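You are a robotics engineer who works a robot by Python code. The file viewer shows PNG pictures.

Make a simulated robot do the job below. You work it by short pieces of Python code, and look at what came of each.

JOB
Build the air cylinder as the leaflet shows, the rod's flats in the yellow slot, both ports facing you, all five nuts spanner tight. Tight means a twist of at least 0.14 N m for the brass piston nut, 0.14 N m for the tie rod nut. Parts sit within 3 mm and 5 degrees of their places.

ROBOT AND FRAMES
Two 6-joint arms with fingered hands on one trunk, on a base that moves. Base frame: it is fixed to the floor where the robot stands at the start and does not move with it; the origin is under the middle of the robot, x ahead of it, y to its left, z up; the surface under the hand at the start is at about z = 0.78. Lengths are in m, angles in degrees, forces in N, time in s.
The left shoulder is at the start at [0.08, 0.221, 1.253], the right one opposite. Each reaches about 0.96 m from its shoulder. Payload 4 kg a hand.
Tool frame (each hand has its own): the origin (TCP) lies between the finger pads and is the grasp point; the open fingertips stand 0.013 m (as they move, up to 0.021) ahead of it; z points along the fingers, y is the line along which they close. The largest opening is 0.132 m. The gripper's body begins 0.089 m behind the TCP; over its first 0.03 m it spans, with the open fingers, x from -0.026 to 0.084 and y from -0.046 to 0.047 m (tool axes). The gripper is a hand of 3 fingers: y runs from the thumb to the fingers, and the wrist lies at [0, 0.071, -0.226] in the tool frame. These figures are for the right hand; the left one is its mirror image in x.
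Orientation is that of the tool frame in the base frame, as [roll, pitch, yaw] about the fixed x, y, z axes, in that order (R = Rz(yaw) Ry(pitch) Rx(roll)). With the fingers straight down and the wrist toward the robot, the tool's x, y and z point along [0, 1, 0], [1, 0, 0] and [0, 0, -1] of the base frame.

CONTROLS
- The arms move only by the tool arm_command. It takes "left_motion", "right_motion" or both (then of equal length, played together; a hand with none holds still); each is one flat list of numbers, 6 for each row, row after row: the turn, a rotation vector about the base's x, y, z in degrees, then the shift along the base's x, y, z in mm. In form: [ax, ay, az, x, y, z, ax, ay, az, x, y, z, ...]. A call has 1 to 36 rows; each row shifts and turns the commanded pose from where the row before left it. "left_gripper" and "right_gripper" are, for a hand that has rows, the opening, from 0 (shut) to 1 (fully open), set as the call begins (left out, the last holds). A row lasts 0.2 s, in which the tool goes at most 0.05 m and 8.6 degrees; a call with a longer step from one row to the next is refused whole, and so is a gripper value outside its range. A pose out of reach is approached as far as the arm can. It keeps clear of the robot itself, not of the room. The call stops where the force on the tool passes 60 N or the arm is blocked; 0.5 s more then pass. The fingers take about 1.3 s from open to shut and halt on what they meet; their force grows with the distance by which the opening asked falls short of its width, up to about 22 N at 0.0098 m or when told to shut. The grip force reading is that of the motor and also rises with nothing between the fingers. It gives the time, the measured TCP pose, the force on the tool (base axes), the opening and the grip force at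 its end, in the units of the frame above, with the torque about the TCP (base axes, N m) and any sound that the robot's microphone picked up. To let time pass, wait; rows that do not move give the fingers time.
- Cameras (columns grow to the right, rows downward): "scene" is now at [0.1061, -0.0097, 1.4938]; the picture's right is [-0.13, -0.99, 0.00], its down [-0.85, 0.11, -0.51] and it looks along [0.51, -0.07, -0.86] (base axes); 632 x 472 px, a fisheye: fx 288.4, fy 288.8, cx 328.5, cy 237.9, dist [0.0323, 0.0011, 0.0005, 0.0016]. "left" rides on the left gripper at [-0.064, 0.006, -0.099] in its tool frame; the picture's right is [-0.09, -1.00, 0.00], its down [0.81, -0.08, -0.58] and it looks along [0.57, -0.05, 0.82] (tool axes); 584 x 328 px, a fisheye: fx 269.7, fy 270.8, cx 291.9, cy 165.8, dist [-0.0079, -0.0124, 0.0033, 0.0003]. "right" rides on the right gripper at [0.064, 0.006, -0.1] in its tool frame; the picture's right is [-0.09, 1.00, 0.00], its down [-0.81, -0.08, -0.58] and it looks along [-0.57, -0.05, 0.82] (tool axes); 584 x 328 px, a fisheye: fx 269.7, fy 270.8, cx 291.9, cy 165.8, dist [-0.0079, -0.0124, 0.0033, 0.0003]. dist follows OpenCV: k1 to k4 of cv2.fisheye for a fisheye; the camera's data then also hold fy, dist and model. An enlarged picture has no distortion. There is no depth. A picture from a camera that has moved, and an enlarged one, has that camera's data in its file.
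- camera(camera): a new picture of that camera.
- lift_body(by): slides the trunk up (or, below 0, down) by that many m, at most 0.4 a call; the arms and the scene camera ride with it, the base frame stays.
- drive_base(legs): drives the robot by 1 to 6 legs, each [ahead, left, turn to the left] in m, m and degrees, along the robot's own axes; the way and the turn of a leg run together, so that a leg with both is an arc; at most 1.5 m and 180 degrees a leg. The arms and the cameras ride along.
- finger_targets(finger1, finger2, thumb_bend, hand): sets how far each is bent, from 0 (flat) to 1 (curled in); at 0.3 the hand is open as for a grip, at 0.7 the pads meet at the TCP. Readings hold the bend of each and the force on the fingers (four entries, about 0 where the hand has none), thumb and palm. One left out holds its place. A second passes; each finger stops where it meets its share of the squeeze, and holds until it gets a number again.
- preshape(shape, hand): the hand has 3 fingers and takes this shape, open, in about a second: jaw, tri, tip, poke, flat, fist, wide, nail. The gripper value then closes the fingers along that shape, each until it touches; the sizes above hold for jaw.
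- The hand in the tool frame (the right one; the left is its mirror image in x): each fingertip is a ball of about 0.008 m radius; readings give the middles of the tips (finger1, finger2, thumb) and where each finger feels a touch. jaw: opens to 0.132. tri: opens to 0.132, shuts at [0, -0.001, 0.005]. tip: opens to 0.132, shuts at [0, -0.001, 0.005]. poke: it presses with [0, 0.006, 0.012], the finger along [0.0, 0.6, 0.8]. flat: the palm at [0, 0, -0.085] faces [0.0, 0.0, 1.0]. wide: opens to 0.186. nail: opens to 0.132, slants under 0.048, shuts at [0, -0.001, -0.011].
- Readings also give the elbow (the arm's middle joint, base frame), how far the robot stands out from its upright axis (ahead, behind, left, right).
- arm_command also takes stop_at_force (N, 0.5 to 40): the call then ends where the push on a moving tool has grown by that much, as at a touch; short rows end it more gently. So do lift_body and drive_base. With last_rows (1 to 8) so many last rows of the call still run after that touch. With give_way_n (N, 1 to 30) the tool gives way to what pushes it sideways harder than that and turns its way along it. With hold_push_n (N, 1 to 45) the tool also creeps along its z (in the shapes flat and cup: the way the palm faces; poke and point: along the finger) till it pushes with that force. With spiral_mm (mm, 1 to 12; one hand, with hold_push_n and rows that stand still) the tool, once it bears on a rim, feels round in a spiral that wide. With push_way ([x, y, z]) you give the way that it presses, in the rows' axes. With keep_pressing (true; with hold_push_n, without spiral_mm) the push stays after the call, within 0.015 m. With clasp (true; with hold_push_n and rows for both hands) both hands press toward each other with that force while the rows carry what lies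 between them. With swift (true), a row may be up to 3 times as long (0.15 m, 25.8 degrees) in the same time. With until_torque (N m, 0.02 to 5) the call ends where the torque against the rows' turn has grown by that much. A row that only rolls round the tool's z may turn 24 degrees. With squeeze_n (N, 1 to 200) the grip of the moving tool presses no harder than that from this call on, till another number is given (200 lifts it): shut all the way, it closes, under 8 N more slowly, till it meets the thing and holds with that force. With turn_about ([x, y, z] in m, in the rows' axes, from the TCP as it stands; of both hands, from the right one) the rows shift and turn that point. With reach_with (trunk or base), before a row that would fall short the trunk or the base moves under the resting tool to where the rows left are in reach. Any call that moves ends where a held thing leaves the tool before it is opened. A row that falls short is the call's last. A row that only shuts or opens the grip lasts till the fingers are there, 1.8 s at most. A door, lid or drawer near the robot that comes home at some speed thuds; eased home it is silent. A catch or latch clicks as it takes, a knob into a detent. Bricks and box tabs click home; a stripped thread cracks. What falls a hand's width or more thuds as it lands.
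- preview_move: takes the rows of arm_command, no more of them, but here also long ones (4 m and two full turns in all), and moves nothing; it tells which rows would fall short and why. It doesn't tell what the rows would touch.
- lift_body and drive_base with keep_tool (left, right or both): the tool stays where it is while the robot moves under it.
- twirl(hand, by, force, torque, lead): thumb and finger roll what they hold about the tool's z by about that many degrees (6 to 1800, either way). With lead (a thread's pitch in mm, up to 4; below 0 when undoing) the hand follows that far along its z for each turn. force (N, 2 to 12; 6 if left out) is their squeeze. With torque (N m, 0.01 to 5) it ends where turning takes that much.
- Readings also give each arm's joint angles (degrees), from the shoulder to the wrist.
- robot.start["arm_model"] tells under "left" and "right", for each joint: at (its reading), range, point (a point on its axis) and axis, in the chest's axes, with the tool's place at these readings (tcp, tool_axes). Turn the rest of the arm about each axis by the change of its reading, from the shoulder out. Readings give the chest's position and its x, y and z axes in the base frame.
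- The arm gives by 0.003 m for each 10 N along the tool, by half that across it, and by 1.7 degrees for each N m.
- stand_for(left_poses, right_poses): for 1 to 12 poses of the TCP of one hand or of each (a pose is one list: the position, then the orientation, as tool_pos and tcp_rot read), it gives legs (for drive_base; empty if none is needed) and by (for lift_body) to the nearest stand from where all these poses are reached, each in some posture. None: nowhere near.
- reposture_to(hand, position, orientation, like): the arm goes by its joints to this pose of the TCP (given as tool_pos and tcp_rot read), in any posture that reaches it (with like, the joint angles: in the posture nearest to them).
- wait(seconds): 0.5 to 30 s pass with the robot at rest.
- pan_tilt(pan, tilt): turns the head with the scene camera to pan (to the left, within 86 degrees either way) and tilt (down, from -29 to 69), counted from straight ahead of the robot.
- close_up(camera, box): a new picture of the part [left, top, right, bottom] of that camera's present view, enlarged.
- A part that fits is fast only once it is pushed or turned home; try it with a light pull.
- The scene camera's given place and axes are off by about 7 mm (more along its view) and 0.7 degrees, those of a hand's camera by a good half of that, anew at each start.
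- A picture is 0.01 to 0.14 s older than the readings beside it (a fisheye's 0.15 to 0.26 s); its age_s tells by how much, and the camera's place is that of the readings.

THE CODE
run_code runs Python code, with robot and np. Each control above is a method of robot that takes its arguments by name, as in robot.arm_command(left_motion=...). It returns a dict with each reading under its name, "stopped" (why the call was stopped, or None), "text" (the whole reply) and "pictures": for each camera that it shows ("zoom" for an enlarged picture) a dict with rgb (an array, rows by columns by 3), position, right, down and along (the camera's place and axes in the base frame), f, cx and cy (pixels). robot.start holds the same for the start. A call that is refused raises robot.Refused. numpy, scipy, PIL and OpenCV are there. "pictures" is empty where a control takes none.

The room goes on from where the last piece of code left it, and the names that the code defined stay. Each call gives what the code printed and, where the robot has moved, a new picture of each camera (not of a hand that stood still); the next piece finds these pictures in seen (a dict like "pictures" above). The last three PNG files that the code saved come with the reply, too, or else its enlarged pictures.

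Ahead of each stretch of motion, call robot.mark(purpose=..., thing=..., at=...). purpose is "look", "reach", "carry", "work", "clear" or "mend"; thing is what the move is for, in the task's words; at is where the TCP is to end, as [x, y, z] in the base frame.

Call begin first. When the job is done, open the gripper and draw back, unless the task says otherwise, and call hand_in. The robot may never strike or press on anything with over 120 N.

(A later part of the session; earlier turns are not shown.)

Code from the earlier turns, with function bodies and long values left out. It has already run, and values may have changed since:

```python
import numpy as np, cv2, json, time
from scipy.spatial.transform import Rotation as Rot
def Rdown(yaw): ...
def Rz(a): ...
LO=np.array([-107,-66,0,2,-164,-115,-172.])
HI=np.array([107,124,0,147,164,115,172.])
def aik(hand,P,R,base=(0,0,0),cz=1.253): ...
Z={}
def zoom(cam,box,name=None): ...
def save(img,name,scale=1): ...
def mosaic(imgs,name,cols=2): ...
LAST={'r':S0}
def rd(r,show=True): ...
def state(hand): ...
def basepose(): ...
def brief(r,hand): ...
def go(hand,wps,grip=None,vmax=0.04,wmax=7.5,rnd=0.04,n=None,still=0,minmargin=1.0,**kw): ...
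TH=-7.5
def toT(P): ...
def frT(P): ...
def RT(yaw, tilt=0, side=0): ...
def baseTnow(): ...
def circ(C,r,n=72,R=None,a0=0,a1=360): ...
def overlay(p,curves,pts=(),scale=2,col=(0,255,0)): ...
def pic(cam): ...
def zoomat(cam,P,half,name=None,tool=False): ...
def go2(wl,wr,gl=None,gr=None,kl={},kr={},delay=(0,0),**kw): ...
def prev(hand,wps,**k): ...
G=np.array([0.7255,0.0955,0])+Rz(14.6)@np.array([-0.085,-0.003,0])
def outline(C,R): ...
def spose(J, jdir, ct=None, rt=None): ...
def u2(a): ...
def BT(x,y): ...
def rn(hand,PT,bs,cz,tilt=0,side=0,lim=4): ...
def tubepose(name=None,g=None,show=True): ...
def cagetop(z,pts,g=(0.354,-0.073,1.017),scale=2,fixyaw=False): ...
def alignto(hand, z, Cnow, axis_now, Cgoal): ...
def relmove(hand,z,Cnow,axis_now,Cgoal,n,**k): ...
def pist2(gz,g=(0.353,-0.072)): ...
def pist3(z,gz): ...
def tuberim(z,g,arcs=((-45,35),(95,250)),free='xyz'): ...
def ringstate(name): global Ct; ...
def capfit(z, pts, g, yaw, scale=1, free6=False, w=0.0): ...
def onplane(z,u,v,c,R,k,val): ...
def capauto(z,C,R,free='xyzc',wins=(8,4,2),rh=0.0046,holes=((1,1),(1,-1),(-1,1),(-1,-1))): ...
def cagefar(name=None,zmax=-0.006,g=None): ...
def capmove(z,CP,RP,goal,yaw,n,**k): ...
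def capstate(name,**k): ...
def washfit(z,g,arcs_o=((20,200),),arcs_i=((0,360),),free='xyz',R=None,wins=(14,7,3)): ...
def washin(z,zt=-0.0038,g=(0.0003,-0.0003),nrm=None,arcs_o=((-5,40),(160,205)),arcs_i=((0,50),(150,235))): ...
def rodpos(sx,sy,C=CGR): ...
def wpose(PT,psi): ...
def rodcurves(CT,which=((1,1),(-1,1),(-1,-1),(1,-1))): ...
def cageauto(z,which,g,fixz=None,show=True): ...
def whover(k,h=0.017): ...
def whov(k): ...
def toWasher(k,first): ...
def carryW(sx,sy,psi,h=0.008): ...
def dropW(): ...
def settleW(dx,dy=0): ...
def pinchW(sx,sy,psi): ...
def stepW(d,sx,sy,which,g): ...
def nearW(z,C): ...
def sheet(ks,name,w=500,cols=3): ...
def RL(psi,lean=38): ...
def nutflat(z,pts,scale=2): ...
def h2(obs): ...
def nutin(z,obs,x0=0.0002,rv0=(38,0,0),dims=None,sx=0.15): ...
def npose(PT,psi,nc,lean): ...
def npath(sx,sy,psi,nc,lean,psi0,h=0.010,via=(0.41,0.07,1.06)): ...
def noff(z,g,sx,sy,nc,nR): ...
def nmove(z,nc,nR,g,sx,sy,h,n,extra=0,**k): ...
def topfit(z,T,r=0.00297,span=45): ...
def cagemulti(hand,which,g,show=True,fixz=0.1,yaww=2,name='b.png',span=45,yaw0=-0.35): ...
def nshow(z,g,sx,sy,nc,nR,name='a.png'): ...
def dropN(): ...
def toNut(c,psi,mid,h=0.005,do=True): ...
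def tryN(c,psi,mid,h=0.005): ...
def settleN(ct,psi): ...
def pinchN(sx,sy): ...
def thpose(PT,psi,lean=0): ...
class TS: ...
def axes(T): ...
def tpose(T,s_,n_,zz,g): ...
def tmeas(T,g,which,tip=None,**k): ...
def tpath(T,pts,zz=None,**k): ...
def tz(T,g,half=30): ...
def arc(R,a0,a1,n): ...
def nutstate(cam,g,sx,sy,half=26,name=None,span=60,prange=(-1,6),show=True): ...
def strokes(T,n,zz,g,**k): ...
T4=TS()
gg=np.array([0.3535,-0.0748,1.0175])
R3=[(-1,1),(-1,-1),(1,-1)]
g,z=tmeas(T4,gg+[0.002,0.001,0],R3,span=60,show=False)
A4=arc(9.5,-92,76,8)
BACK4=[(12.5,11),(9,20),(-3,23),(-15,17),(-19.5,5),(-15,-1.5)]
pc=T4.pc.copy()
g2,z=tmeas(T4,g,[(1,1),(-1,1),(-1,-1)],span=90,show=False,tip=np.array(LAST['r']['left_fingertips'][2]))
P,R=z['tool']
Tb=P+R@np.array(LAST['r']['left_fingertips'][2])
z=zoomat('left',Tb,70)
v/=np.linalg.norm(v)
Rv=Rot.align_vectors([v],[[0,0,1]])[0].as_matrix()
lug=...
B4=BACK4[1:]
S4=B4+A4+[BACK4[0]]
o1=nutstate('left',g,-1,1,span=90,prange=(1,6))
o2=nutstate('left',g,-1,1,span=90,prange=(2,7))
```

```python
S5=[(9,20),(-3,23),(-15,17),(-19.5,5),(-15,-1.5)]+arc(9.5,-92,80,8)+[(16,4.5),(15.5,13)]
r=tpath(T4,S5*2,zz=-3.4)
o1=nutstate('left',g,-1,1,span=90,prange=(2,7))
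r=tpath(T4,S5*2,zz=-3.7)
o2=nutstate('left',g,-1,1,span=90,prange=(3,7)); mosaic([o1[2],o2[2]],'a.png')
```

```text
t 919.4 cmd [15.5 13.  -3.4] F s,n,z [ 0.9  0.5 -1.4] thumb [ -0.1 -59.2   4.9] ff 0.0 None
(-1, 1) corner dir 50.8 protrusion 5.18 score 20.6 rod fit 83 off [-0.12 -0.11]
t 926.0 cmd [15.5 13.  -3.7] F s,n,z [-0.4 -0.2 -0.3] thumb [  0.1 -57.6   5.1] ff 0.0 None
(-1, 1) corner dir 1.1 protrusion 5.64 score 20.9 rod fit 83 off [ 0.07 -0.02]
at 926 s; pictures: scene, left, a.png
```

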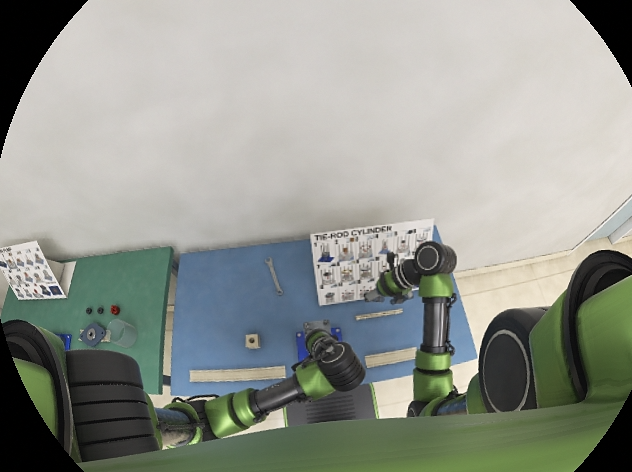

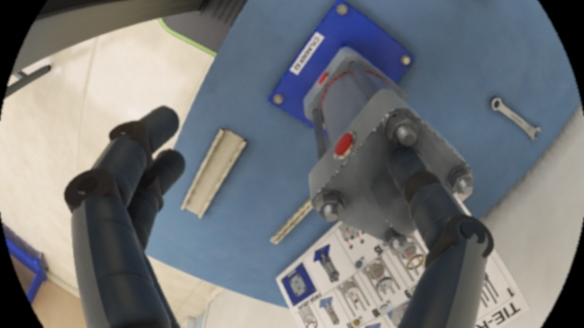

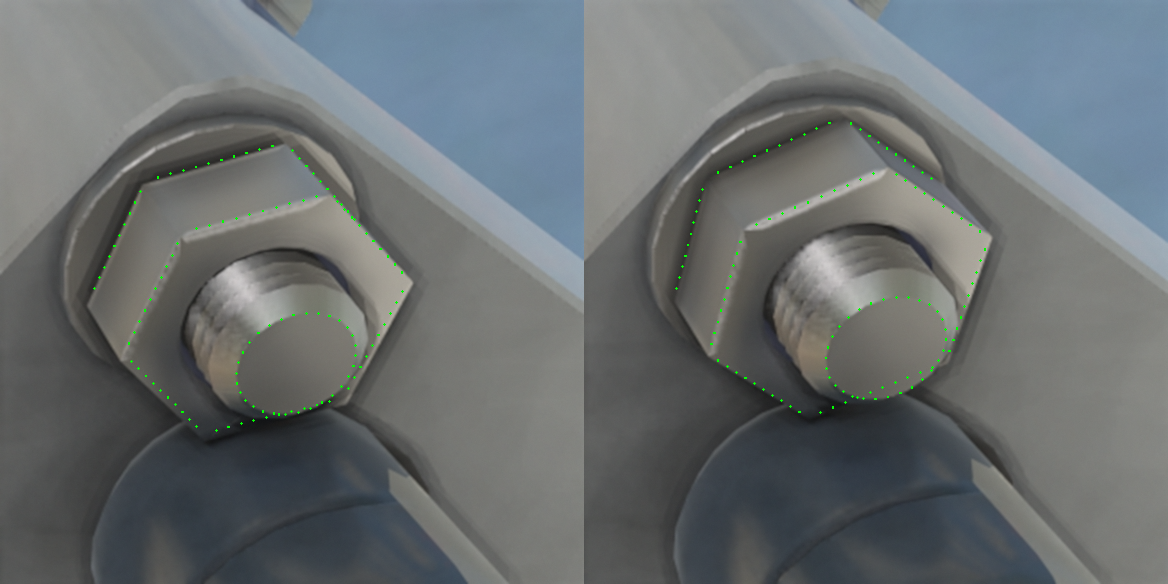

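```python
print(baseTnow(),basepose(),LO,HI)
GC=np.array([0.3535,-0.0745,1.0175])
SP0T=(np.array([0.0845,-0.0038,-0.005]),Rdown(0).T@Rz(16.2))
print(SP0T[1].round(3))
def sq(N,psi,bs,cz,s=0,h=0):
    P,R=spose(np.array(N)-s*u2(psi+16.2)+[0,0,h],psi+16.2,*SP0T); o=[x for x in aik('left',P,R,bs,cz) if x[0][5]<0]
    return o[0] if o else None
ALLOW={(1,1):(110,340),(-1,1):(200,430),(-1,-1):(290,520),(1,-1):(20,250)}
def ranges(k,bs,cz,lim=3):
    N=rodpos(*k,GC)-[0,0,0.005]; out=[]; s=None; last=None
    for p in range(ALLOW[k][0],ALLOW[k][1]+1,2):
        o=sq(N,p,bs,cz); ok=o is not None and o[1]>=lim and not (o[0][0]>20 and o[0][1]<-20)
        if ok and s is not None and abs(o[0][6]-last)>90: out.append((s,e)); s=None
        if ok:
            if s is None: s=p
            e=p; last=o[0][6]
        elif s is not None: out.append((s,e)); s=None
    if s is not None: out.append((s,e))
    return out
NM={(1,1):'FL',(-1,1):'NL',(-1,-1):'NR',(1,-1):'FR'}
for bx,by in [(0.069,-0.079),(0.0,-0.079),(-0.08,-0.079),(-0.16,-0.079),(0.069,-0.2),(0.069,-0.3),(0.069,0.02),(0.0,0.02),(-0.1,0.02),(-0.18,0.03),(-0.1,-0.2),(0,-0.3),(-0.1,-0.3)]:
    print((bx,by),{NM[k]:ranges(k,BT(bx,by),1.585) for k in NM})
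```

```text
(np.float64(0.06686943625279064), np.float64(-0.07713165914648797), np.float64(0.14047200266397564)) ((np.float64(0.056229657187786886), -0.0852, np.float64(-7.359527997336024)), 1.5675) [-107.  -66.    0.    2. -164. -115. -172.] [107. 124.   0. 147. 164. 115. 172.]
[[ 0.96  -0.279  0.   ]
 [-0.279 -0.96   0.   ]
 [-0.    -0.    -1.   ]]
(0.069, -0.079) {'FL': [(126, 240), (256, 324)], 'NL': [(200, 234), (250, 316)], 'NR': [(290, 310), (470, 520)], 'FR': [(116, 230), (246, 250)]}
(0.0, -0.079) {'FL': [(128, 242), (260, 334)], 'NL': [(200, 240), (256, 326)], 'NR': [(290, 320), (476, 520)], 'FR': [(116, 234)]}
(-0.08, -0.079) {'FL': [(124, 246), (264, 340)], 'NL': [(200, 244), (262, 336)], 'NR': [(290, 330), (476, 520)], 'FR': [(110, 238)]}
(-0.16, -0.079) {'FL': [(110, 248), (266, 340)], 'NL': [(200, 246), (264, 344)], 'NR': [(290, 338), (466, 520)], 'FR': [(80, 88), (132, 242)]}
(0.069, -0.2) {'FL': [(152, 268), (280, 340)], 'NL': [(200, 270), (280, 338)], 'NR': [(290, 326), (494, 520)], 'FR': [(140, 250)]}
(0.069, -0.3) {'FL': [(176, 240), (314, 340)], 'NL': [(200, 212), (324, 370)], 'NR': [(296, 350)], 'FR': [(162, 226)]}
(0.069, 0.02) {'FL': [(110, 224), (240, 314)], 'NL': [(200, 218), (234, 306)], 'NR': [(290, 304), (454, 520)], 'FR': [(96, 216), (234, 250)]}
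(0.0, 0.02) {'FL': [(110, 228), (246, 324)], 'NL': [(200, 224), (242, 316)], 'NR': [(290, 312), (456, 520)], 'FR': [(94, 222), (240, 250)]}
(-0.1, 0.02) {'FL': [(110, 236), (254, 336)], 'NL': [(200, 232), (250, 328)], 'NR': [(290, 326), (446, 520)], 'FR': [(62, 68), (128, 230), (248, 250)]}
(-0.18, 0.03) {'FL': [(168, 238), (256, 340)], 'NL': [(200, 236), (254, 338)], 'NR': [(290, 338), (406, 406), (512, 520)], 'FR': [(20, 22), (182, 234), (250, 250)]}
(-0.1, -0.2) {'FL': [(144, 264), (282, 340)], 'NL': [(200, 264), (282, 354)], 'NR': [(290, 346), (500, 520)], 'FR': [(134, 250)]}
(0, -0.3) {'FL': [(170, 272), (300, 340)], 'NL': [(200, 246), (312, 370)], 'NR': [(292, 358)], 'FR': [(160, 250)]}
(-0.1, -0.3) {'FL': [(158, 278), (296, 340)], 'NL': [(200, 280), (298, 370)], 'NR': [(290, 360), (518, 520)], 'FR': [(150, 250)]}
at 926 s; pictures: none, as the robot has not moved
```

```python
CD={(1,1):59.0,(-1,1):1.1,(-1,-1):41.5,(1,-1):40.6}
def fam(k,bs,cz,lim=3):
    N=rodpos(*k,GC)-[0,0,0.005]; out=[]
    for s,e in ranges(k,bs,cz,lim):
        q=sq(N,(s+e)/2,bs,cz); p0=(CD[k]-16.2)%60; st=[p for p in p0+60*np.arange(10) if s<=p<=e+1]
        if q is None or not st: continue
        out.append(('+' if q[0][6]>0 else '-',int(max(st)-s),e-s))
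    return out
res={}
for bx in (0.069,0.02,-0.04,-0.1,-0.16,-0.22):
    for by in (-0.45,-0.38,-0.31,-0.24,-0.17,-0.12,-0.079,-0.03,0.03,0.09):
        o={NM[k]:fam(k,BT(bx,by),1.585) for k in NM}; res[bx,by]=o
        print((bx,by),' '.join('%s:%s'%(n,','.join('%s%d/%d'%t for t in v)) for n,v in o.items()))
```

```text
(0.069, -0.45) FL:+78/96 NL:+70/74 NR:-15/28 FR:-4/12,+8/54
(0.069, -0.38) FL:+28/76 NL:+22/50 NR: FR:+22/66
(0.069, -0.31) FL:+44/66 NL:-14/42 NR:-25/54 FR:+38/62
(0.069, -0.24) FL:+60/66 NL:-50/56 NR:-35/44,+1/16 FR:+56/102
(0.069, -0.17) FL:+76/114,-8/66 NL:+24/60,-12/60 NR:+17/32 FR:+72/114
(0.069, -0.12) FL:+88/114,-20/70 NL:+24/44,-26/64 NR:+27/42 FR:+80/112
(0.069, -0.079) FL:+96/114,-26/68 NL:+24/34,-34/66 NR:+35/50 FR:+88/114
(0.069, -0.03) FL:+106/114,-34/72 NL:+24/26,-44/70 NR:+43/58 FR:+98/116
(0.069, 0.03) FL:+112/112,-42/74 NL:-50/72 NR:+53/68 FR:+110/122
(0.069, 0.09) FL:+52/106,-48/76 NL:-56/74 NR:+67/82 FR:+128/134
(0.02, -0.45) FL:+86/112 NL:+80/94 NR:-23/30 FR:-4/8,+16/62
(0.02, -0.38) FL:+96/102 NL:+24/68 NR: FR:+26/72
(0.02, -0.31) FL:+48/90 NL:+24/40,-24/52 NR:-31/64 FR:+40/86
(0.02, -0.24) FL:+62/114 NL:+24/24,-52/64 NR:-35/52 FR:+56/102
(0.02, -0.17) FL:+76/114,-6/64 NL:+24/60,-10/66 NR:-35/40,+13/28 FR:+70/114
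(0.02, -0.12) FL:+86/114,-16/70 NL:+24/48,-22/68 NR:+23/38 FR:+78/114
(0.02, -0.079) FL:+94/114,-24/72 NL:+24/38,-30/70 NR:+29/44 FR:+86/116
(0.02, -0.03) FL:+104/116,-30/74 NL:+24/30,-38/72 NR:+39/54 FR:+98/120
(0.02, 0.03) FL:+112/116,-38/76 NL:-46/74 NR:+51/66 FR:+112/128
(0.02, 0.09) FL:+52/110,-44/78 NL:-52/78 NR:+69/84 FR:+136/146
(-0.04, -0.45) FL:+98/118 NL:+84/108 NR:-35/38 FR:-4/6,+24/70
(-0.04, -0.38) FL:+104/114 NL:+84/88,-0/42 NR:-9/58 FR:+34/80
(-0.04, -0.31) FL:+114/114 NL:+24/66,-36/64 NR:-33/68 FR:+44/90
(-0.04, -0.24) FL:+66/114 NL:+24/74,-54/68 NR:-35/58 FR:+58/104
(-0.04, -0.17) FL:+78/116,-6/64 NL:+24/60,-68/70 NR:-35/46,+11/26 FR:+70/116
(-0.04, -0.12) FL:+88/116,-14/72 NL:+24/50,-18/72 NR:-35/40,+19/34 FR:+80/118
(-0.04, -0.079) FL:+96/118,-20/76 NL:+24/42,-24/72 NR:+27/42 FR:+88/120
(-0.04, -0.03) FL:+106/122,-26/76 NL:+24/34,-32/74 NR:+39/54 FR:+100/126
(-0.04, 0.03) FL:+112/120,-34/80 NL:+24/26,-40/76 NR:+53/68 FR:+122/142
(-0.04, 0.09) FL:+112/114,-40/84 NL:-46/80 NR:+79/94 FR:+76/92
(-0.1, -0.45) FL:+112/126 NL:+84/102,-24/74 NR:-73/74 FR:-4/4,+36/82
(-0.1, -0.38) FL:+116/122 NL:+84/92,-34/74 NR:-23/72 FR:+42/88
(-0.1, -0.31) FL:+62/118 NL:+24/82,-44/72 NR:-35/72 FR:+52/98
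(-0.1, -0.24) FL:+72/120 NL:+24/70,-56/72 NR:-35/62 FR:+64/110
(-0.1, -0.17) FL:+84/122,-6/64 NL:+24/60,-68/74 NR:-35/52,+11/26 FR:+76/122
(-0.1, -0.12) FL:+94/124,-12/70 NL:+24/50,-16/74 NR:-35/46,+21/36 FR:+88/128
(-0.1, -0.079) FL:+102/126,-18/76 NL:+24/44,-22/76 NR:-35/42,+31/46 FR:+98/134
(-0.1, -0.03) FL:+112/130,-24/80 NL:+24/38,-28/76 NR:-35/38,+43/58 FR:+116/146
(-0.1, 0.03) FL:+112/124,-30/84 NL:+24/30,-34/78 NR:-35/36,+63/78 FR:+68/92
(-0.1, 0.09) FL:+84/90,-36/88 NL:+24/24,-42/84 NR:-35/36,+15/30 FR:-0/0,+44/64
(-0.16, -0.45) FL:+134/144 NL:+84/96,-30/78 NR:-17/76 FR:-4/6,+54/100
(-0.16, -0.38) FL:+132/134 NL:+84/88,-38/76 NR:-27/76 FR:+58/104
(-0.16, -0.31) FL:+76/130 NL:+24/78,-48/76 NR:-35/74 FR:+66/112
(-0.16, -0.24) FL:+86/132 NL:+24/70,-58/76 NR:-35/66,+5/20 FR:+76/122
(-0.16, -0.17) FL:+96/134,-4/62 NL:+24/60,-66/76 NR:-35/56,+17/32 FR:+92/138
(-0.16, -0.12) FL:+108/140,-10/68 NL:+24/52,-74/78 NR:-35/52,+29/44 FR:+106/148
(-0.16, -0.079) FL:+112/138,-16/74 NL:+24/46,-80/80 NR:-35/48,+39/54 FR:+4/8,+72/110
(-0.16, -0.03) FL:+96/116,-20/78 NL:+24/40,-24/80 NR:-35/46,+57/72 FR:+50/84
(-0.16, 0.03) FL:+66/80,-26/84 NL:+24/34,-32/84 NR:-35/44,+7/22 FR:+32/60
(-0.16, 0.09) FL:+48/58,-32/90 NL:+24/28,-38/88 NR:-35/46 FR:+16/40
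(-0.22, -0.45) FL:+72/78 NL:+84/92,-34/84 NR:-81/82 FR:-4/8,+12/58
(-0.22, -0.38) FL:+94/94 NL:+84/84,-42/82 NR:-29/80 FR:+34/80
(-0.22, -0.31) FL:+56/108 NL:+24/76,-50/80 NR:-35/78,+7/22 FR:+46/92
(-0.22, -0.24) FL:+64/110 NL:+24/68,-58/80 NR:-35/70,+19/34 FR:+44/90
(-0.22, -0.17) FL:+60/98,-4/62 NL:+24/60,-66/80 NR:-35/62,+35/50 FR:+36/82
(-0.22, -0.12) FL:+54/86,-10/68 NL:+24/54,-72/82 NR:-35/58,+49/64 FR:+30/74
(-0.22, -0.079) FL:+50/78,-14/72 NL:+24/48,-78/84 NR:-35/56,+7/22 FR:+22/62
(-0.22, -0.03) FL:+42/66,-20/78 NL:+24/44,-82/84 NR:-35/54 FR:+14/50
(-0.22, 0.03) FL:+32/50,-24/82 NL:+24/38,-88/88 NR:-35/56 FR:+2/34
(-0.22, 0.09) FL:+20/32,-30/88 NL:+24/32,-94/96 NR:-35/74 FR:
at 926 s; pictures: none, as the robot has not moved
```

```python
def stroke(k,p0,bs,cz,lim=3,mx=95):
    N=rodpos(*k,GC)-[0,0,0.005]; m0=None; last=None; ms=[]
    for d in range(0,mx+1,3):
        o=sq(N,p0-d,bs,cz)
        if o is None or o[1]<lim or (o[0][0]>20 and o[0][1]<-20) or (last is not None and abs(o[0][6]-last)>90): return (d-3,ms[0] if ms else -9,min(ms) if ms else -9)
        last=o[0][6]; ms.append(int(o[1]))
    return (mx,ms[0],min(ms))
for bx in (-0.13,-0.15,-0.17,-0.19,-0.21,-0.23,-0.25):
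    print(bx,' | '.join('%.2f: %d %d(%d)'%(by,stroke((-1,-1),145.3,BT(bx,by),1.585)[0],*stroke((-1,1),344.9,BT(bx,by),1.585,lim=1.5)[:2]) for by in (-0.17,-0.14,-0.11,-0.08,-0.05,-0.02,0.01,0.04)))
bs=BT(-0.19,-0.08)
for p in range(146,60,-8): print(p,sq(rodpos(-1,-1,GC)-[0,0,0.005],p,bs,1.585))
```

```text
-0.13 -0.17: 15 69(8) | -0.14: 21 72(5) | -0.11: 27 78(2) | -0.08: 33 -3(-9) | -0.05: 42 -3(-9) | -0.02: 51 -3(-9) | 0.01: 63 -3(-9) | 0.04: 30 -3(-9)
-0.15 -0.17: 15 69(9) | -0.14: 21 72(6) | -0.11: 30 78(4) | -0.08: 36 81(2) | -0.05: 45 -3(-9) | -0.02: 57 -3(-9) | 0.01: 39 -3(-9) | 0.04: 9 -3(-9)
-0.17 -0.17: 18 69(10) | -0.14: 27 72(7) | -0.11: 33 75(5) | -0.08: 42 81(3) | -0.05: 54 84(1) | -0.02: 66 -3(-9) | 0.01: 9 -3(-9) | 0.04: -3 -3(-9)
-0.19 -0.17: 24 69(11) | -0.14: 30 72(8) | -0.11: 39 75(6) | -0.08: 51 78(4) | -0.05: 63 84(3) | -0.02: 9 87(1) | 0.01: -3 -3(-9) | 0.04: -3 -3(-9)
-0.21 -0.17: 30 69(12) | -0.14: 39 72(10) | -0.11: 48 75(8) | -0.08: 60 78(6) | -0.05: 3 81(4) | -0.02: -3 87(3) | 0.01: -3 90(2) | 0.04: -3 95(2)
-0.23 -0.17: 39 69(13) | -0.14: 48 72(11) | -0.11: 12 75(9) | -0.08: -3 78(7) | -0.05: -3 81(6) | -0.02: -3 84(5) | 0.01: -3 87(4) | 0.04: -3 90(4)
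-0.25 -0.17: 12 69(14) | -0.14: -3 72(12) | -0.11: -3 75(10) | -0.08: -3 78(9) | -0.05: -3 81(7) | -0.02: -3 84(6) | 0.01: -3 87(6) | 0.04: -3 90(6)
146 (array([-22.7239,  37.3357,   0.    ,  46.0935,  39.1089, -92.1319,  77.1426]), np.float64(22.868109569584618))
138 (array([-24.0712,  39.2992,   0.    ,  42.5896,  37.8739, -95.0372,  71.0087]), np.float64(19.96275006244683))
130 (array([-25.4733,  40.9413,   0.    ,  39.6092,  36.1834, -97.8997,  64.96  ]), np.float64(17.100258750824537))
122 (array([ -26.9144,   42.1551,    0.    ,   37.3769,   34.0811, -100.788 ,   59.0127]), np.float64(14.211969996455068))
114 (array([ -28.3789,   42.8275,    0.    ,   36.1293,   31.616 , -103.7908,   53.1738]), np.float64(11.209195965290348))
106 (array([ -29.8521,   42.8782,    0.    ,   36.035 ,   28.8315, -106.9804,   47.4112]), np.float64(8.019569559694276))
98 (array([ -31.319 ,   42.3003,    0.    ,   37.1081,   25.7493, -110.3652,   41.6322]), np.float64(4.634801835730471))
90 (array([ -32.7648,   41.165 ,    0.    ,   39.1997,   22.3582, -113.871 ,   35.693 ]), np.float64(1.1289939374761673))
82 (array([ -34.1741,   39.5831,    0.    ,   42.0776,   18.6175, -117.3661,   29.4332]), np.float64(-2.366109743840539))
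74 (array([ -35.5311,   37.6642,    0.    ,   45.5118,   14.4717, -120.6967,   22.707 ]), np.float64(-5.696715785400173))
66 (array([ -36.8193,   35.4978,    0.    ,   49.3152,    9.8712, -123.7073,   15.403 ]), np.float64(-8.70726282253294))
at 926 s; pictures: none, as the robot has not moved
```

```python
p=pic('scene')
z=zoom('scene',[305,215,445,312]); save(z['rgb'],'a.png',2.2)
z=zoom('left',[270,215,480,328]); save(z['rgb'],'b.png',2.2)
print([k for k in Z][:40])
```

```text
['s0_fix', 's0_rod', 's0_cap', 's0_span', 's0_wash', 's0_oring', 's0_disc', 'l0_disc', 'l0_disc2', 'r0_fix270', 'r0_fix250', 's1_leafL', 's1_leafR', 's1_cap', 'l1_cap', 'r1_leaf', 's2_leafL', 's2_leafR', 's2_L', 's2_R', 'l2', 's2_tube', 's2_yel', 's2_fix', 's2_rod', 's3_L', 's3_R', 'l3_bush', 'l3_leaf', 's3_legR', 's3_legL', 's3_base', 'l3_col', 's3_leafTR', 'r3_wall', 's3_wall', 's3_wallL', 'r4_bush', 's4_leaf', 'r5_bush']
at 926 s; pictures: a.png, b.png
```

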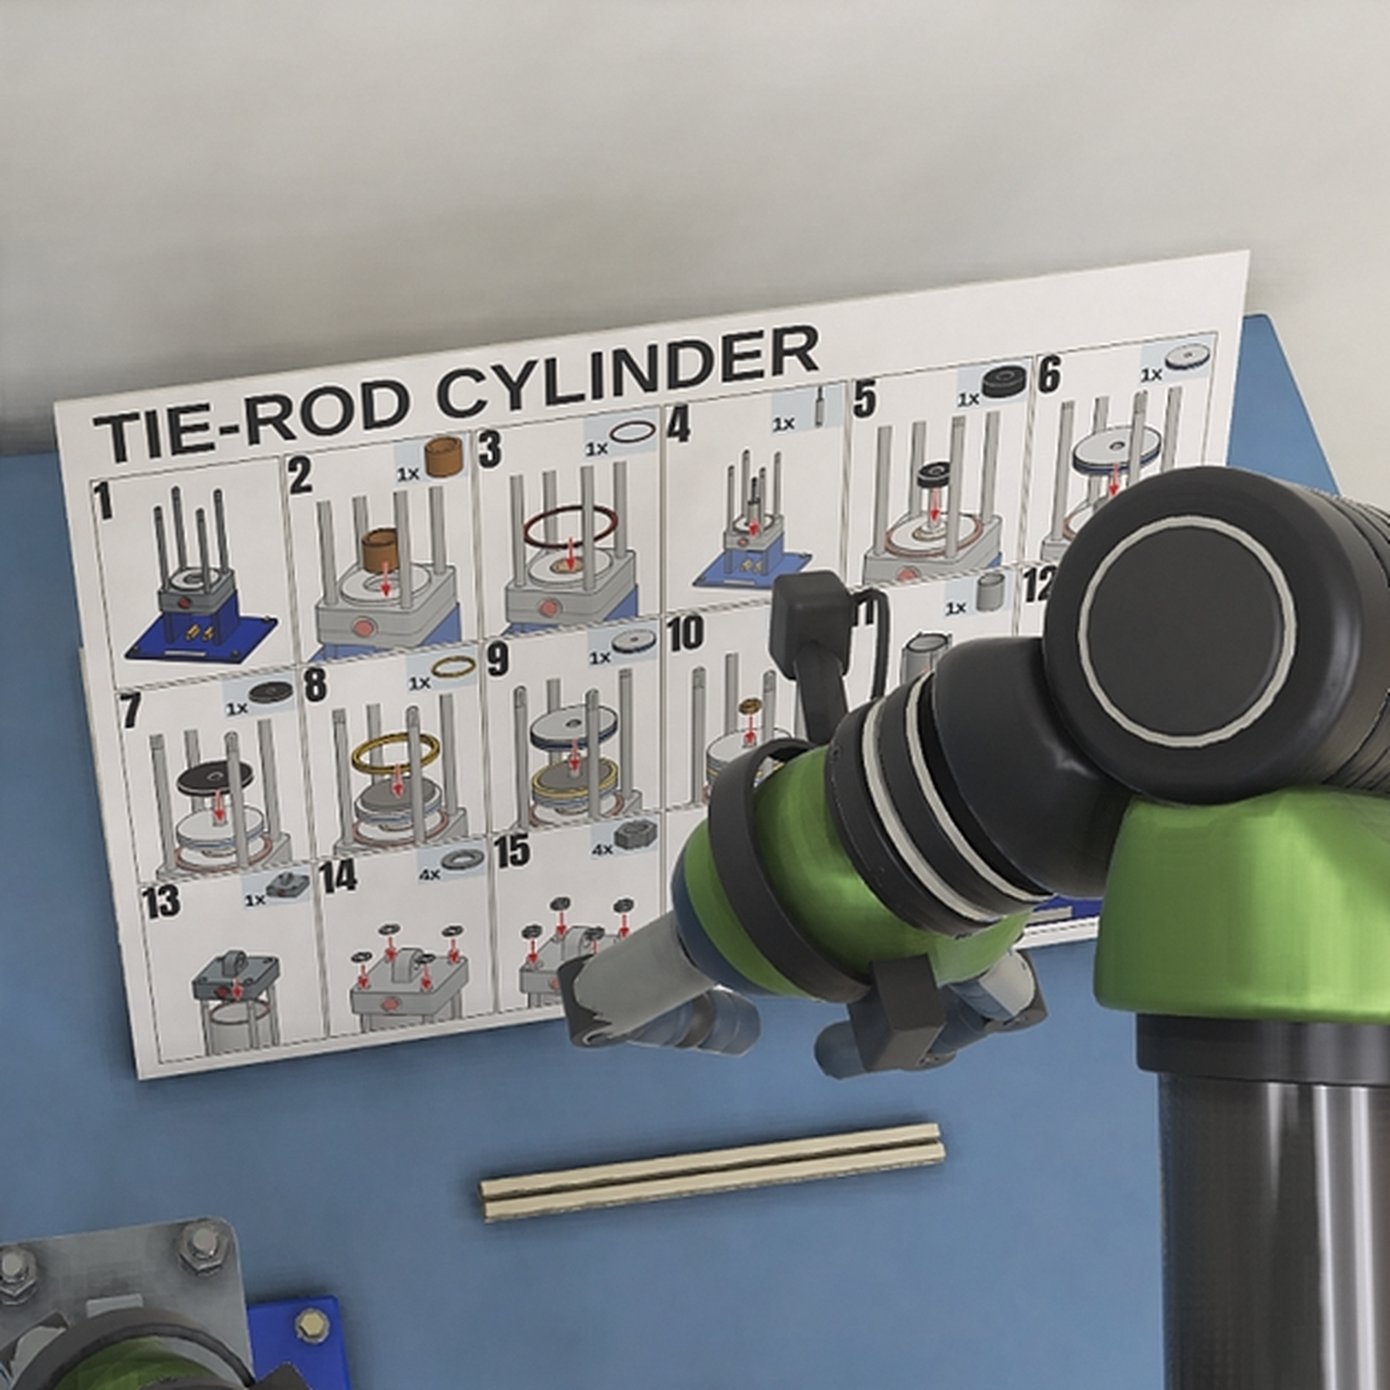

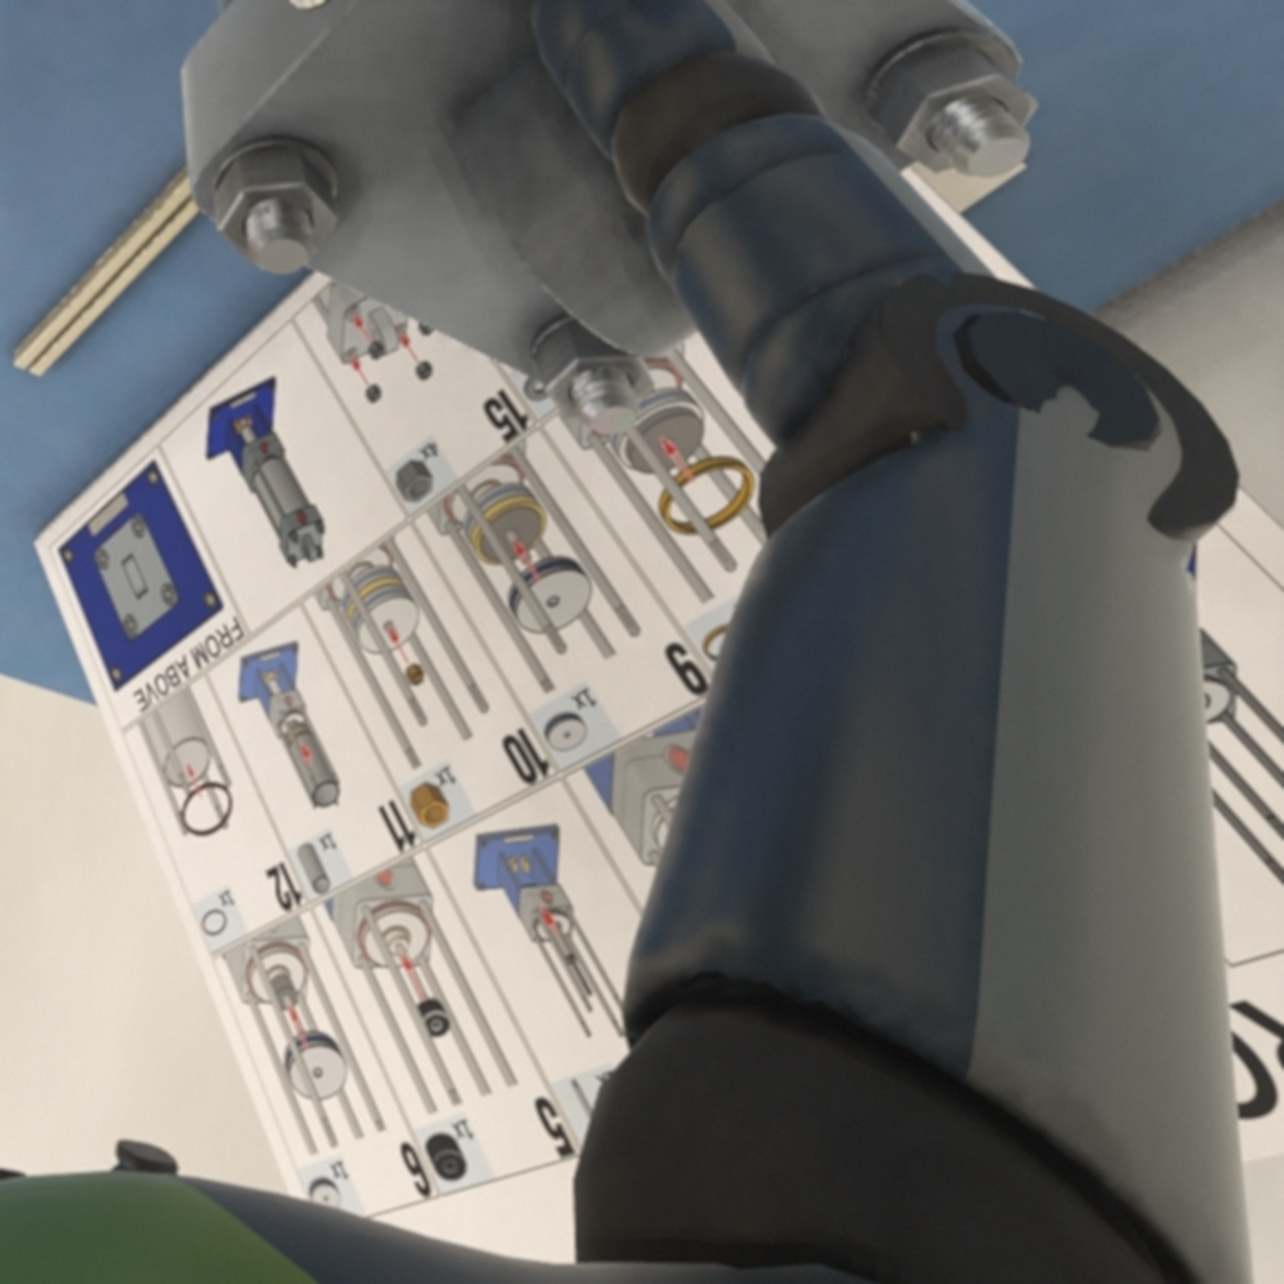

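```python
Jh=np.array([0.7225,0.0947,0.7868]); Rh=Rz(TH+30.8)
z=zoomat('left',frT([0.645,0.072,0.785]),40); save(overlay(z,outline(frT(Jh),Rh)+[circ(frT([G[0],G[1],0.786]),0.004,20)]),'a.png')
z=zoomat('scene',frT([0.645,0.072,0.785]),28); save(overlay(z,outline(frT(Jh),Rh)+[circ(frT([G[0],G[1],0.786]),0.004,20)]),'b.png')
P0,R0=state('left'); print(toT(P0),toT(state('right')[0]),G)
wl=[(P0+[0,0,0.042],None),(frT([0.43,0.03,1.06]),RT(-42)),(frT([0.60,0.065,0.97]),RT(5)),(frT([G[0]-0.002,G[1],0.915]),RT(14.6))]
print(prev('left',wl,vmax=0.04,rnd=0.02))
wr=[(frT([0.36,-0.46,1.02]),RT(-25))]
print(prev('right',wr,vmax=0.025))
```

```text
[ 0.2893 -0.0816  1.0173] [ 0.4091 -0.273   1.0592] [0.644  0.0712 0.    ]
((np.float64(3.7), np.float64(14.0), array([-16.,  28.,   0.,  50., -34., -98., -59.])), 15, 'every row is in reach')
((np.float64(-3.1), np.float64(5.5), array([  51.,  -13.,    0.,  118.,   41., -118.,   80.])), 9, 'right hand would fall short: row 6, 8 (row 6: joint 5 at its end (1 is at the shoulder); short by 0.026 m and 3.0 degrees; no clear posture reaches the last pose from her')
at 926 s; pictures: scene, a.png, b.png
```

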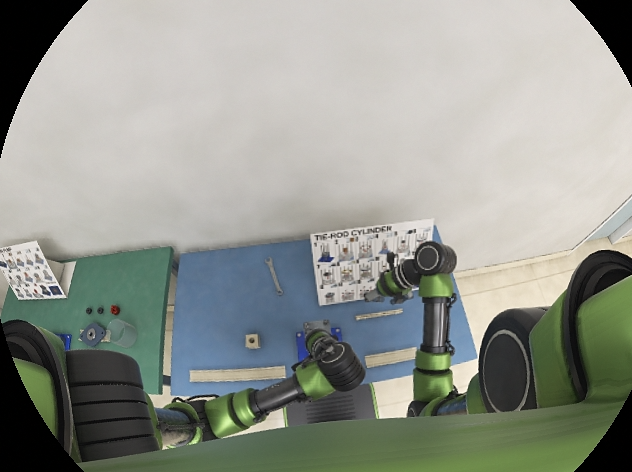

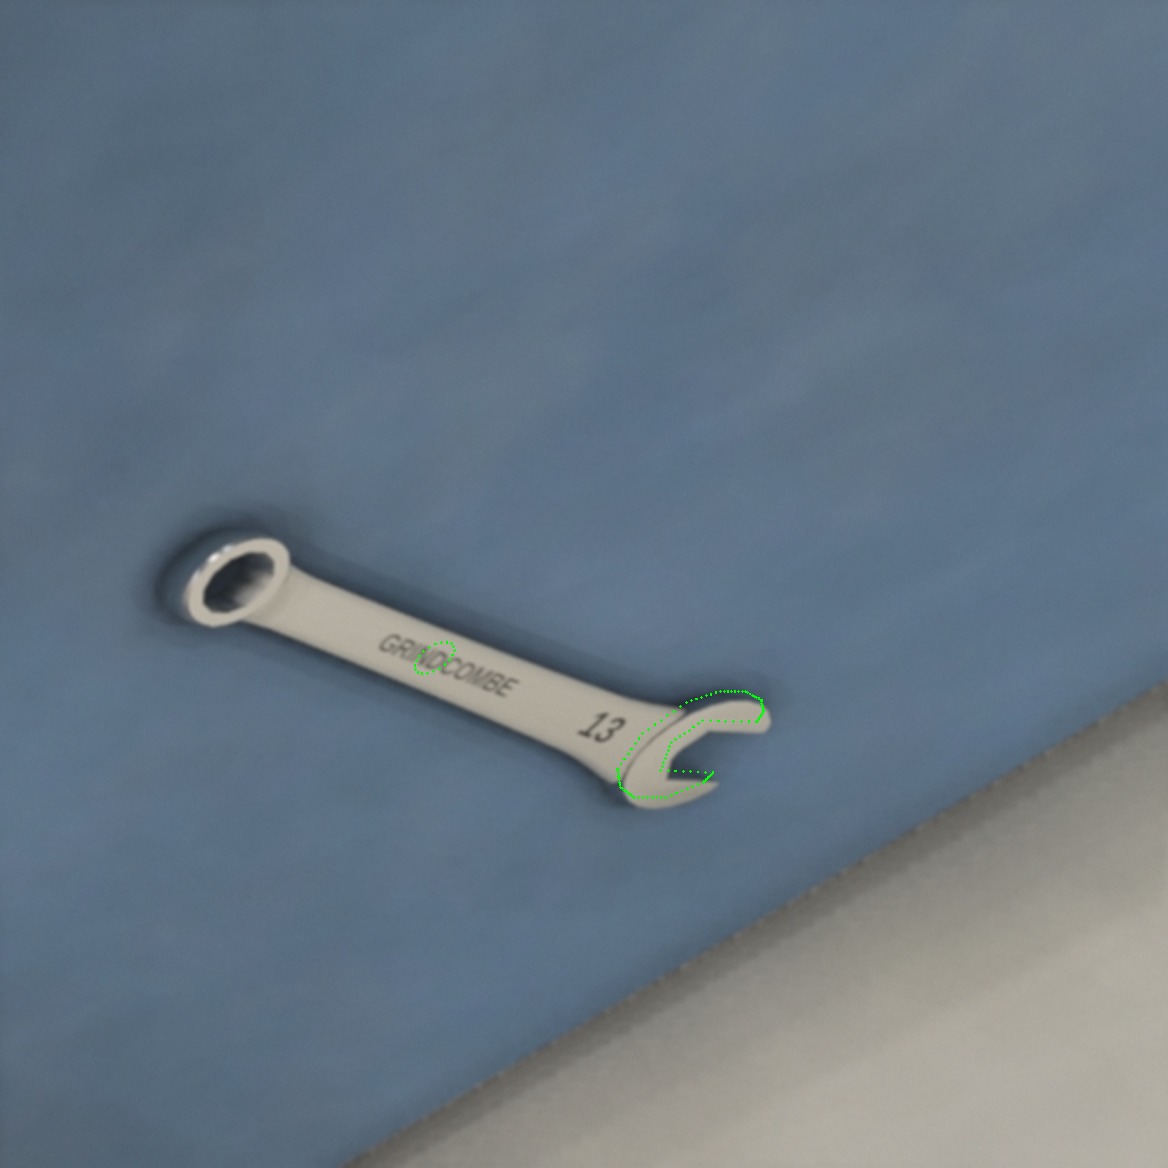

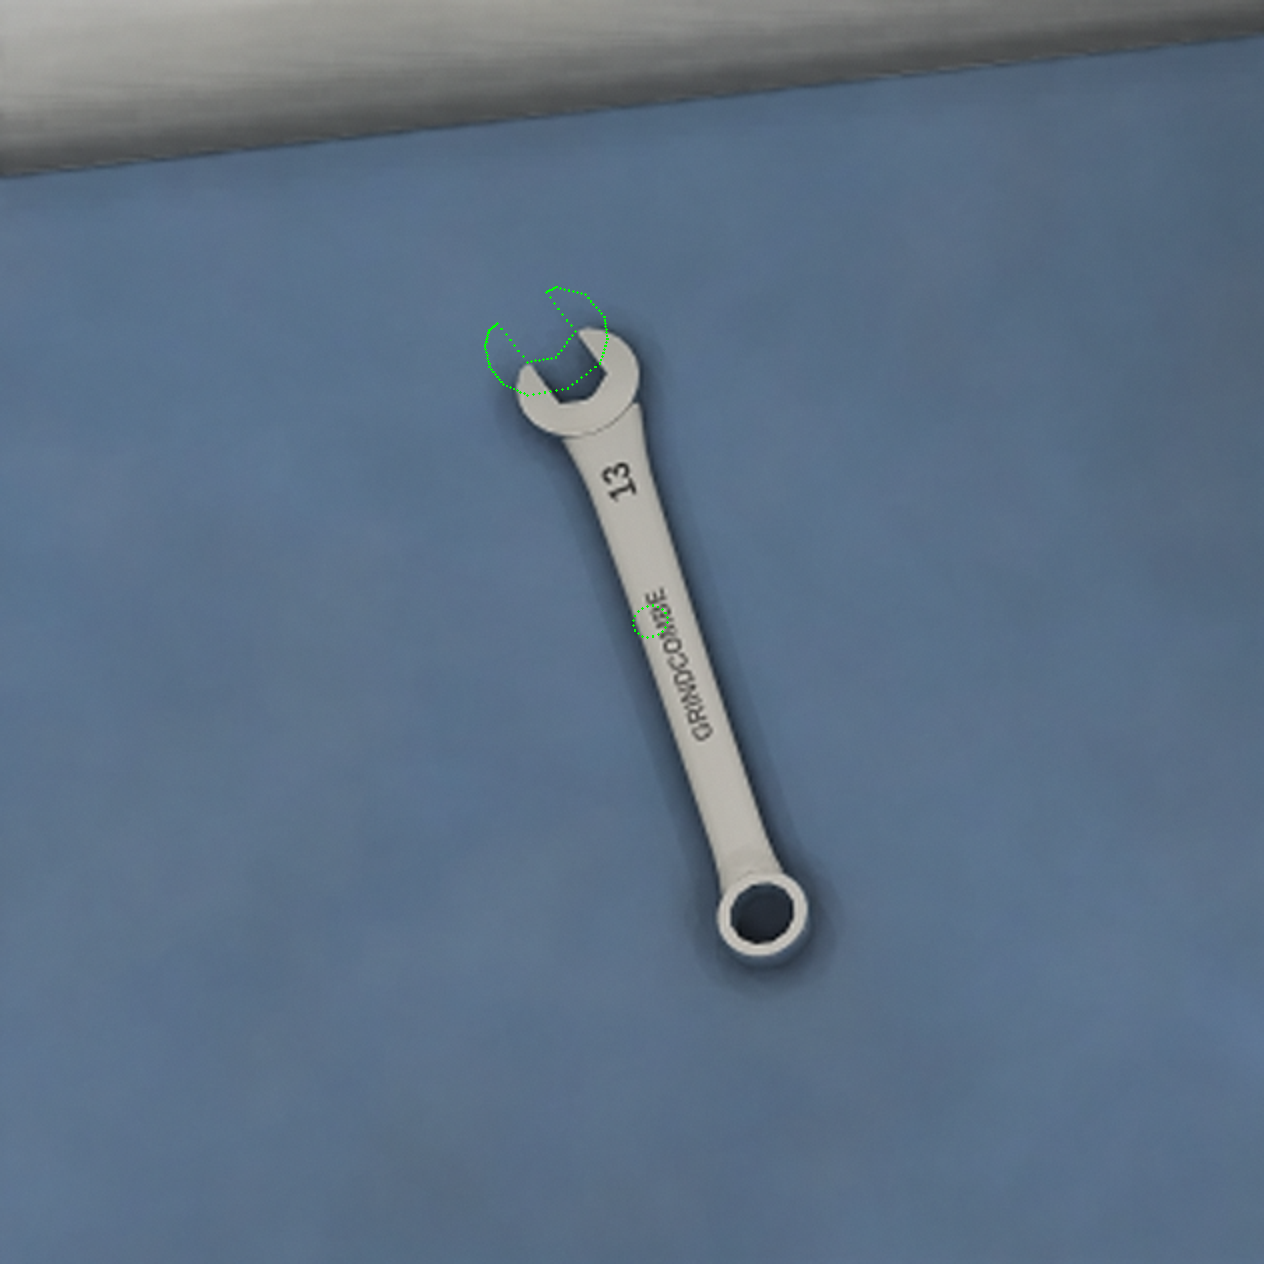

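```python
for P,ps in [((0.36,-0.46,1.0),-50),((0.37,-0.45,1.01),-55),((0.38,-0.46,1.0),-45),((0.36,-0.45,0.99),-40),((0.38,-0.45,1.03),-60)]:
    print(P,ps,prev('right',[(frT(P),RT(ps))],vmax=0.025))
```

```text
(0.36, -0.46, 1.0) -50 ((np.float64(2.5), np.float64(5.1), array([  53.,  -18.,    0.,  119.,   41., -100.,   95.])), 10, 'every row is in reach')
(0.37, -0.45, 1.01) -55 ((np.float64(2.5), np.float64(5.3), array([ 50., -19.,   0., 121.,  40., -96., 102.])), 9, 'every row is in reach')
(0.38, -0.46, 1.0) -45 ((np.float64(2.5), np.float64(5.4), array([  49.,  -15.,    0.,  117.,   41., -101.,   94.])), 9, 'every row is in reach')
(0.36, -0.45, 0.99) -40 ((np.float64(2.5), np.float64(5.4), array([  51.,  -18.,    0.,  117.,   41., -104.,   88.])), 9, 'every row is in reach')
(0.38, -0.45, 1.03) -60 ((np.float64(2.5), np.float64(4.6), array([ 48., -19.,   0., 124.,  39., -94., 109.])), 10, 'every row is in reach')
at 926 s; pictures: scene
```

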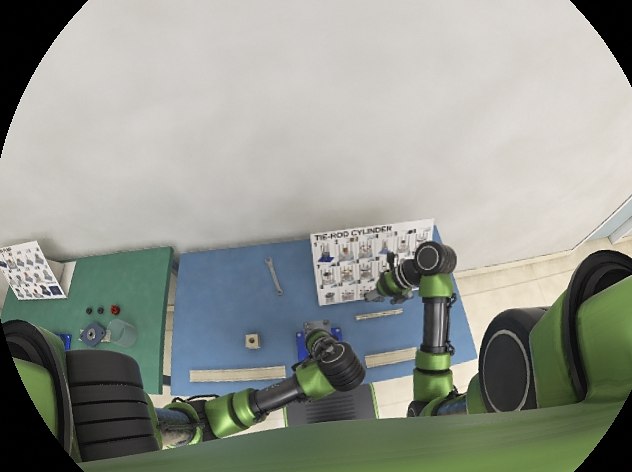

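```python
robot.mark(purpose='reach',thing='spanner',at=frT([G[0],G[1],0.779]).tolist())
r=go('left',wl[:1],vmax=0.018)
wr=[(frT([0.38,-0.46,1.0]),RT(-45))]
r=go2(wl[1:],wr,gl=0.22,kl=dict(vmax=0.04,rnd=0.04),kr=dict(vmax=0.022))
if not r['stopped']:
    r=rd(robot.lift_body(by=-0.09),False); brief(r,'left'); print(basepose(),toT(state('left')[0]))
    z1=zoomat('left',frT(Jh),28,'sp_jaw2'); save(overlay(z1,outline(frT(Jh),Rh)),'a.png')
    z2=zoomat('left',frT([0.644,0.0712,0.785]),70,'sp_sh2'); save(overlay(z2,[circ(frT([G[0],G[1],0.786]),0.004,20)]),'b.png')
```

```text
t 927.4 stopped: None | left pos [0.2748, -0.1185, 1.0597] rot [179.2, 0.3, -70.0] F [0.2, 0.2, -0.2] M [-0.03, -0.02, 0.04] open 0.1031 grip 0.1 ff [0.1, 0.0, 0.1, 0.0, 0.0, 0.0] q [-72.8, -15.2, 0.0, 126.8, -42.5, -113.1, -96.7]
   > left joints allow a turn about the tool's z of: [80.0, 0.0]
   > stops so far: 1
t 931.2 stopped: None | left pos [0.6479, -0.013, 0.9139] rot [-180.0, -0.1, 7.1] F [-0.1, -0.5, -0.1] M [0.0, -0.01, 0.0] open 0.0297 grip 0.0 ff [0.0, 0.0, 0.0, 0.1, 0.0, 0.0] q [-15.5, 27.1, 0.0, 50.6, -34.3, -98.5, -58.7]
   > left joints allow a turn about the tool's z of: [100.0, -240.0]
   > right joints allow a turn about the tool's z of: [60.0, -20.0]
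   > stops so far: 1
t 931.2 stopped: None | right pos [0.3163, -0.505, 0.9998] rot [179.9, 0.2, -52.5] F [0.5, -0.1, 0.1] M [-0.04, 0.01, -0.01] open 0.0139 grip 0.1 ff [0.1, 0.0, 0.0, 0.0, 0.0, 0.0] q [49.7, -15.8, 0.0, 117.0, 40.8, -101.6, 93.9]
   > left joints allow a turn about the tool's z of: [100.0, -240.0]
   > right joints allow a turn about the tool's z of: [60.0, -20.0]
   > stops so far: 1
t 932.8 stopped: None | left pos [0.6474, -0.0135, 0.8252] rot [-180.0, -0.1, 7.1] F [-0.6, 0.9, 0.0] M [0.02, 0.0, -0.02] open 0.0297 grip 0.0 ff [0.0, 0.0, 0.0, 0.1, 0.0, 0.0] q [-15.5, 27.0, 0.0, 50.7, -34.3, -98.5, -58.7]
   > stops so far: 1
((np.float64(0.058429657187786886), -0.0855, np.float64(-7.359527997336024)), 1.4778) [0.6436 0.0711 0.8252]
at 933 s; pictures: scene, right, left, a.png, b.png
```

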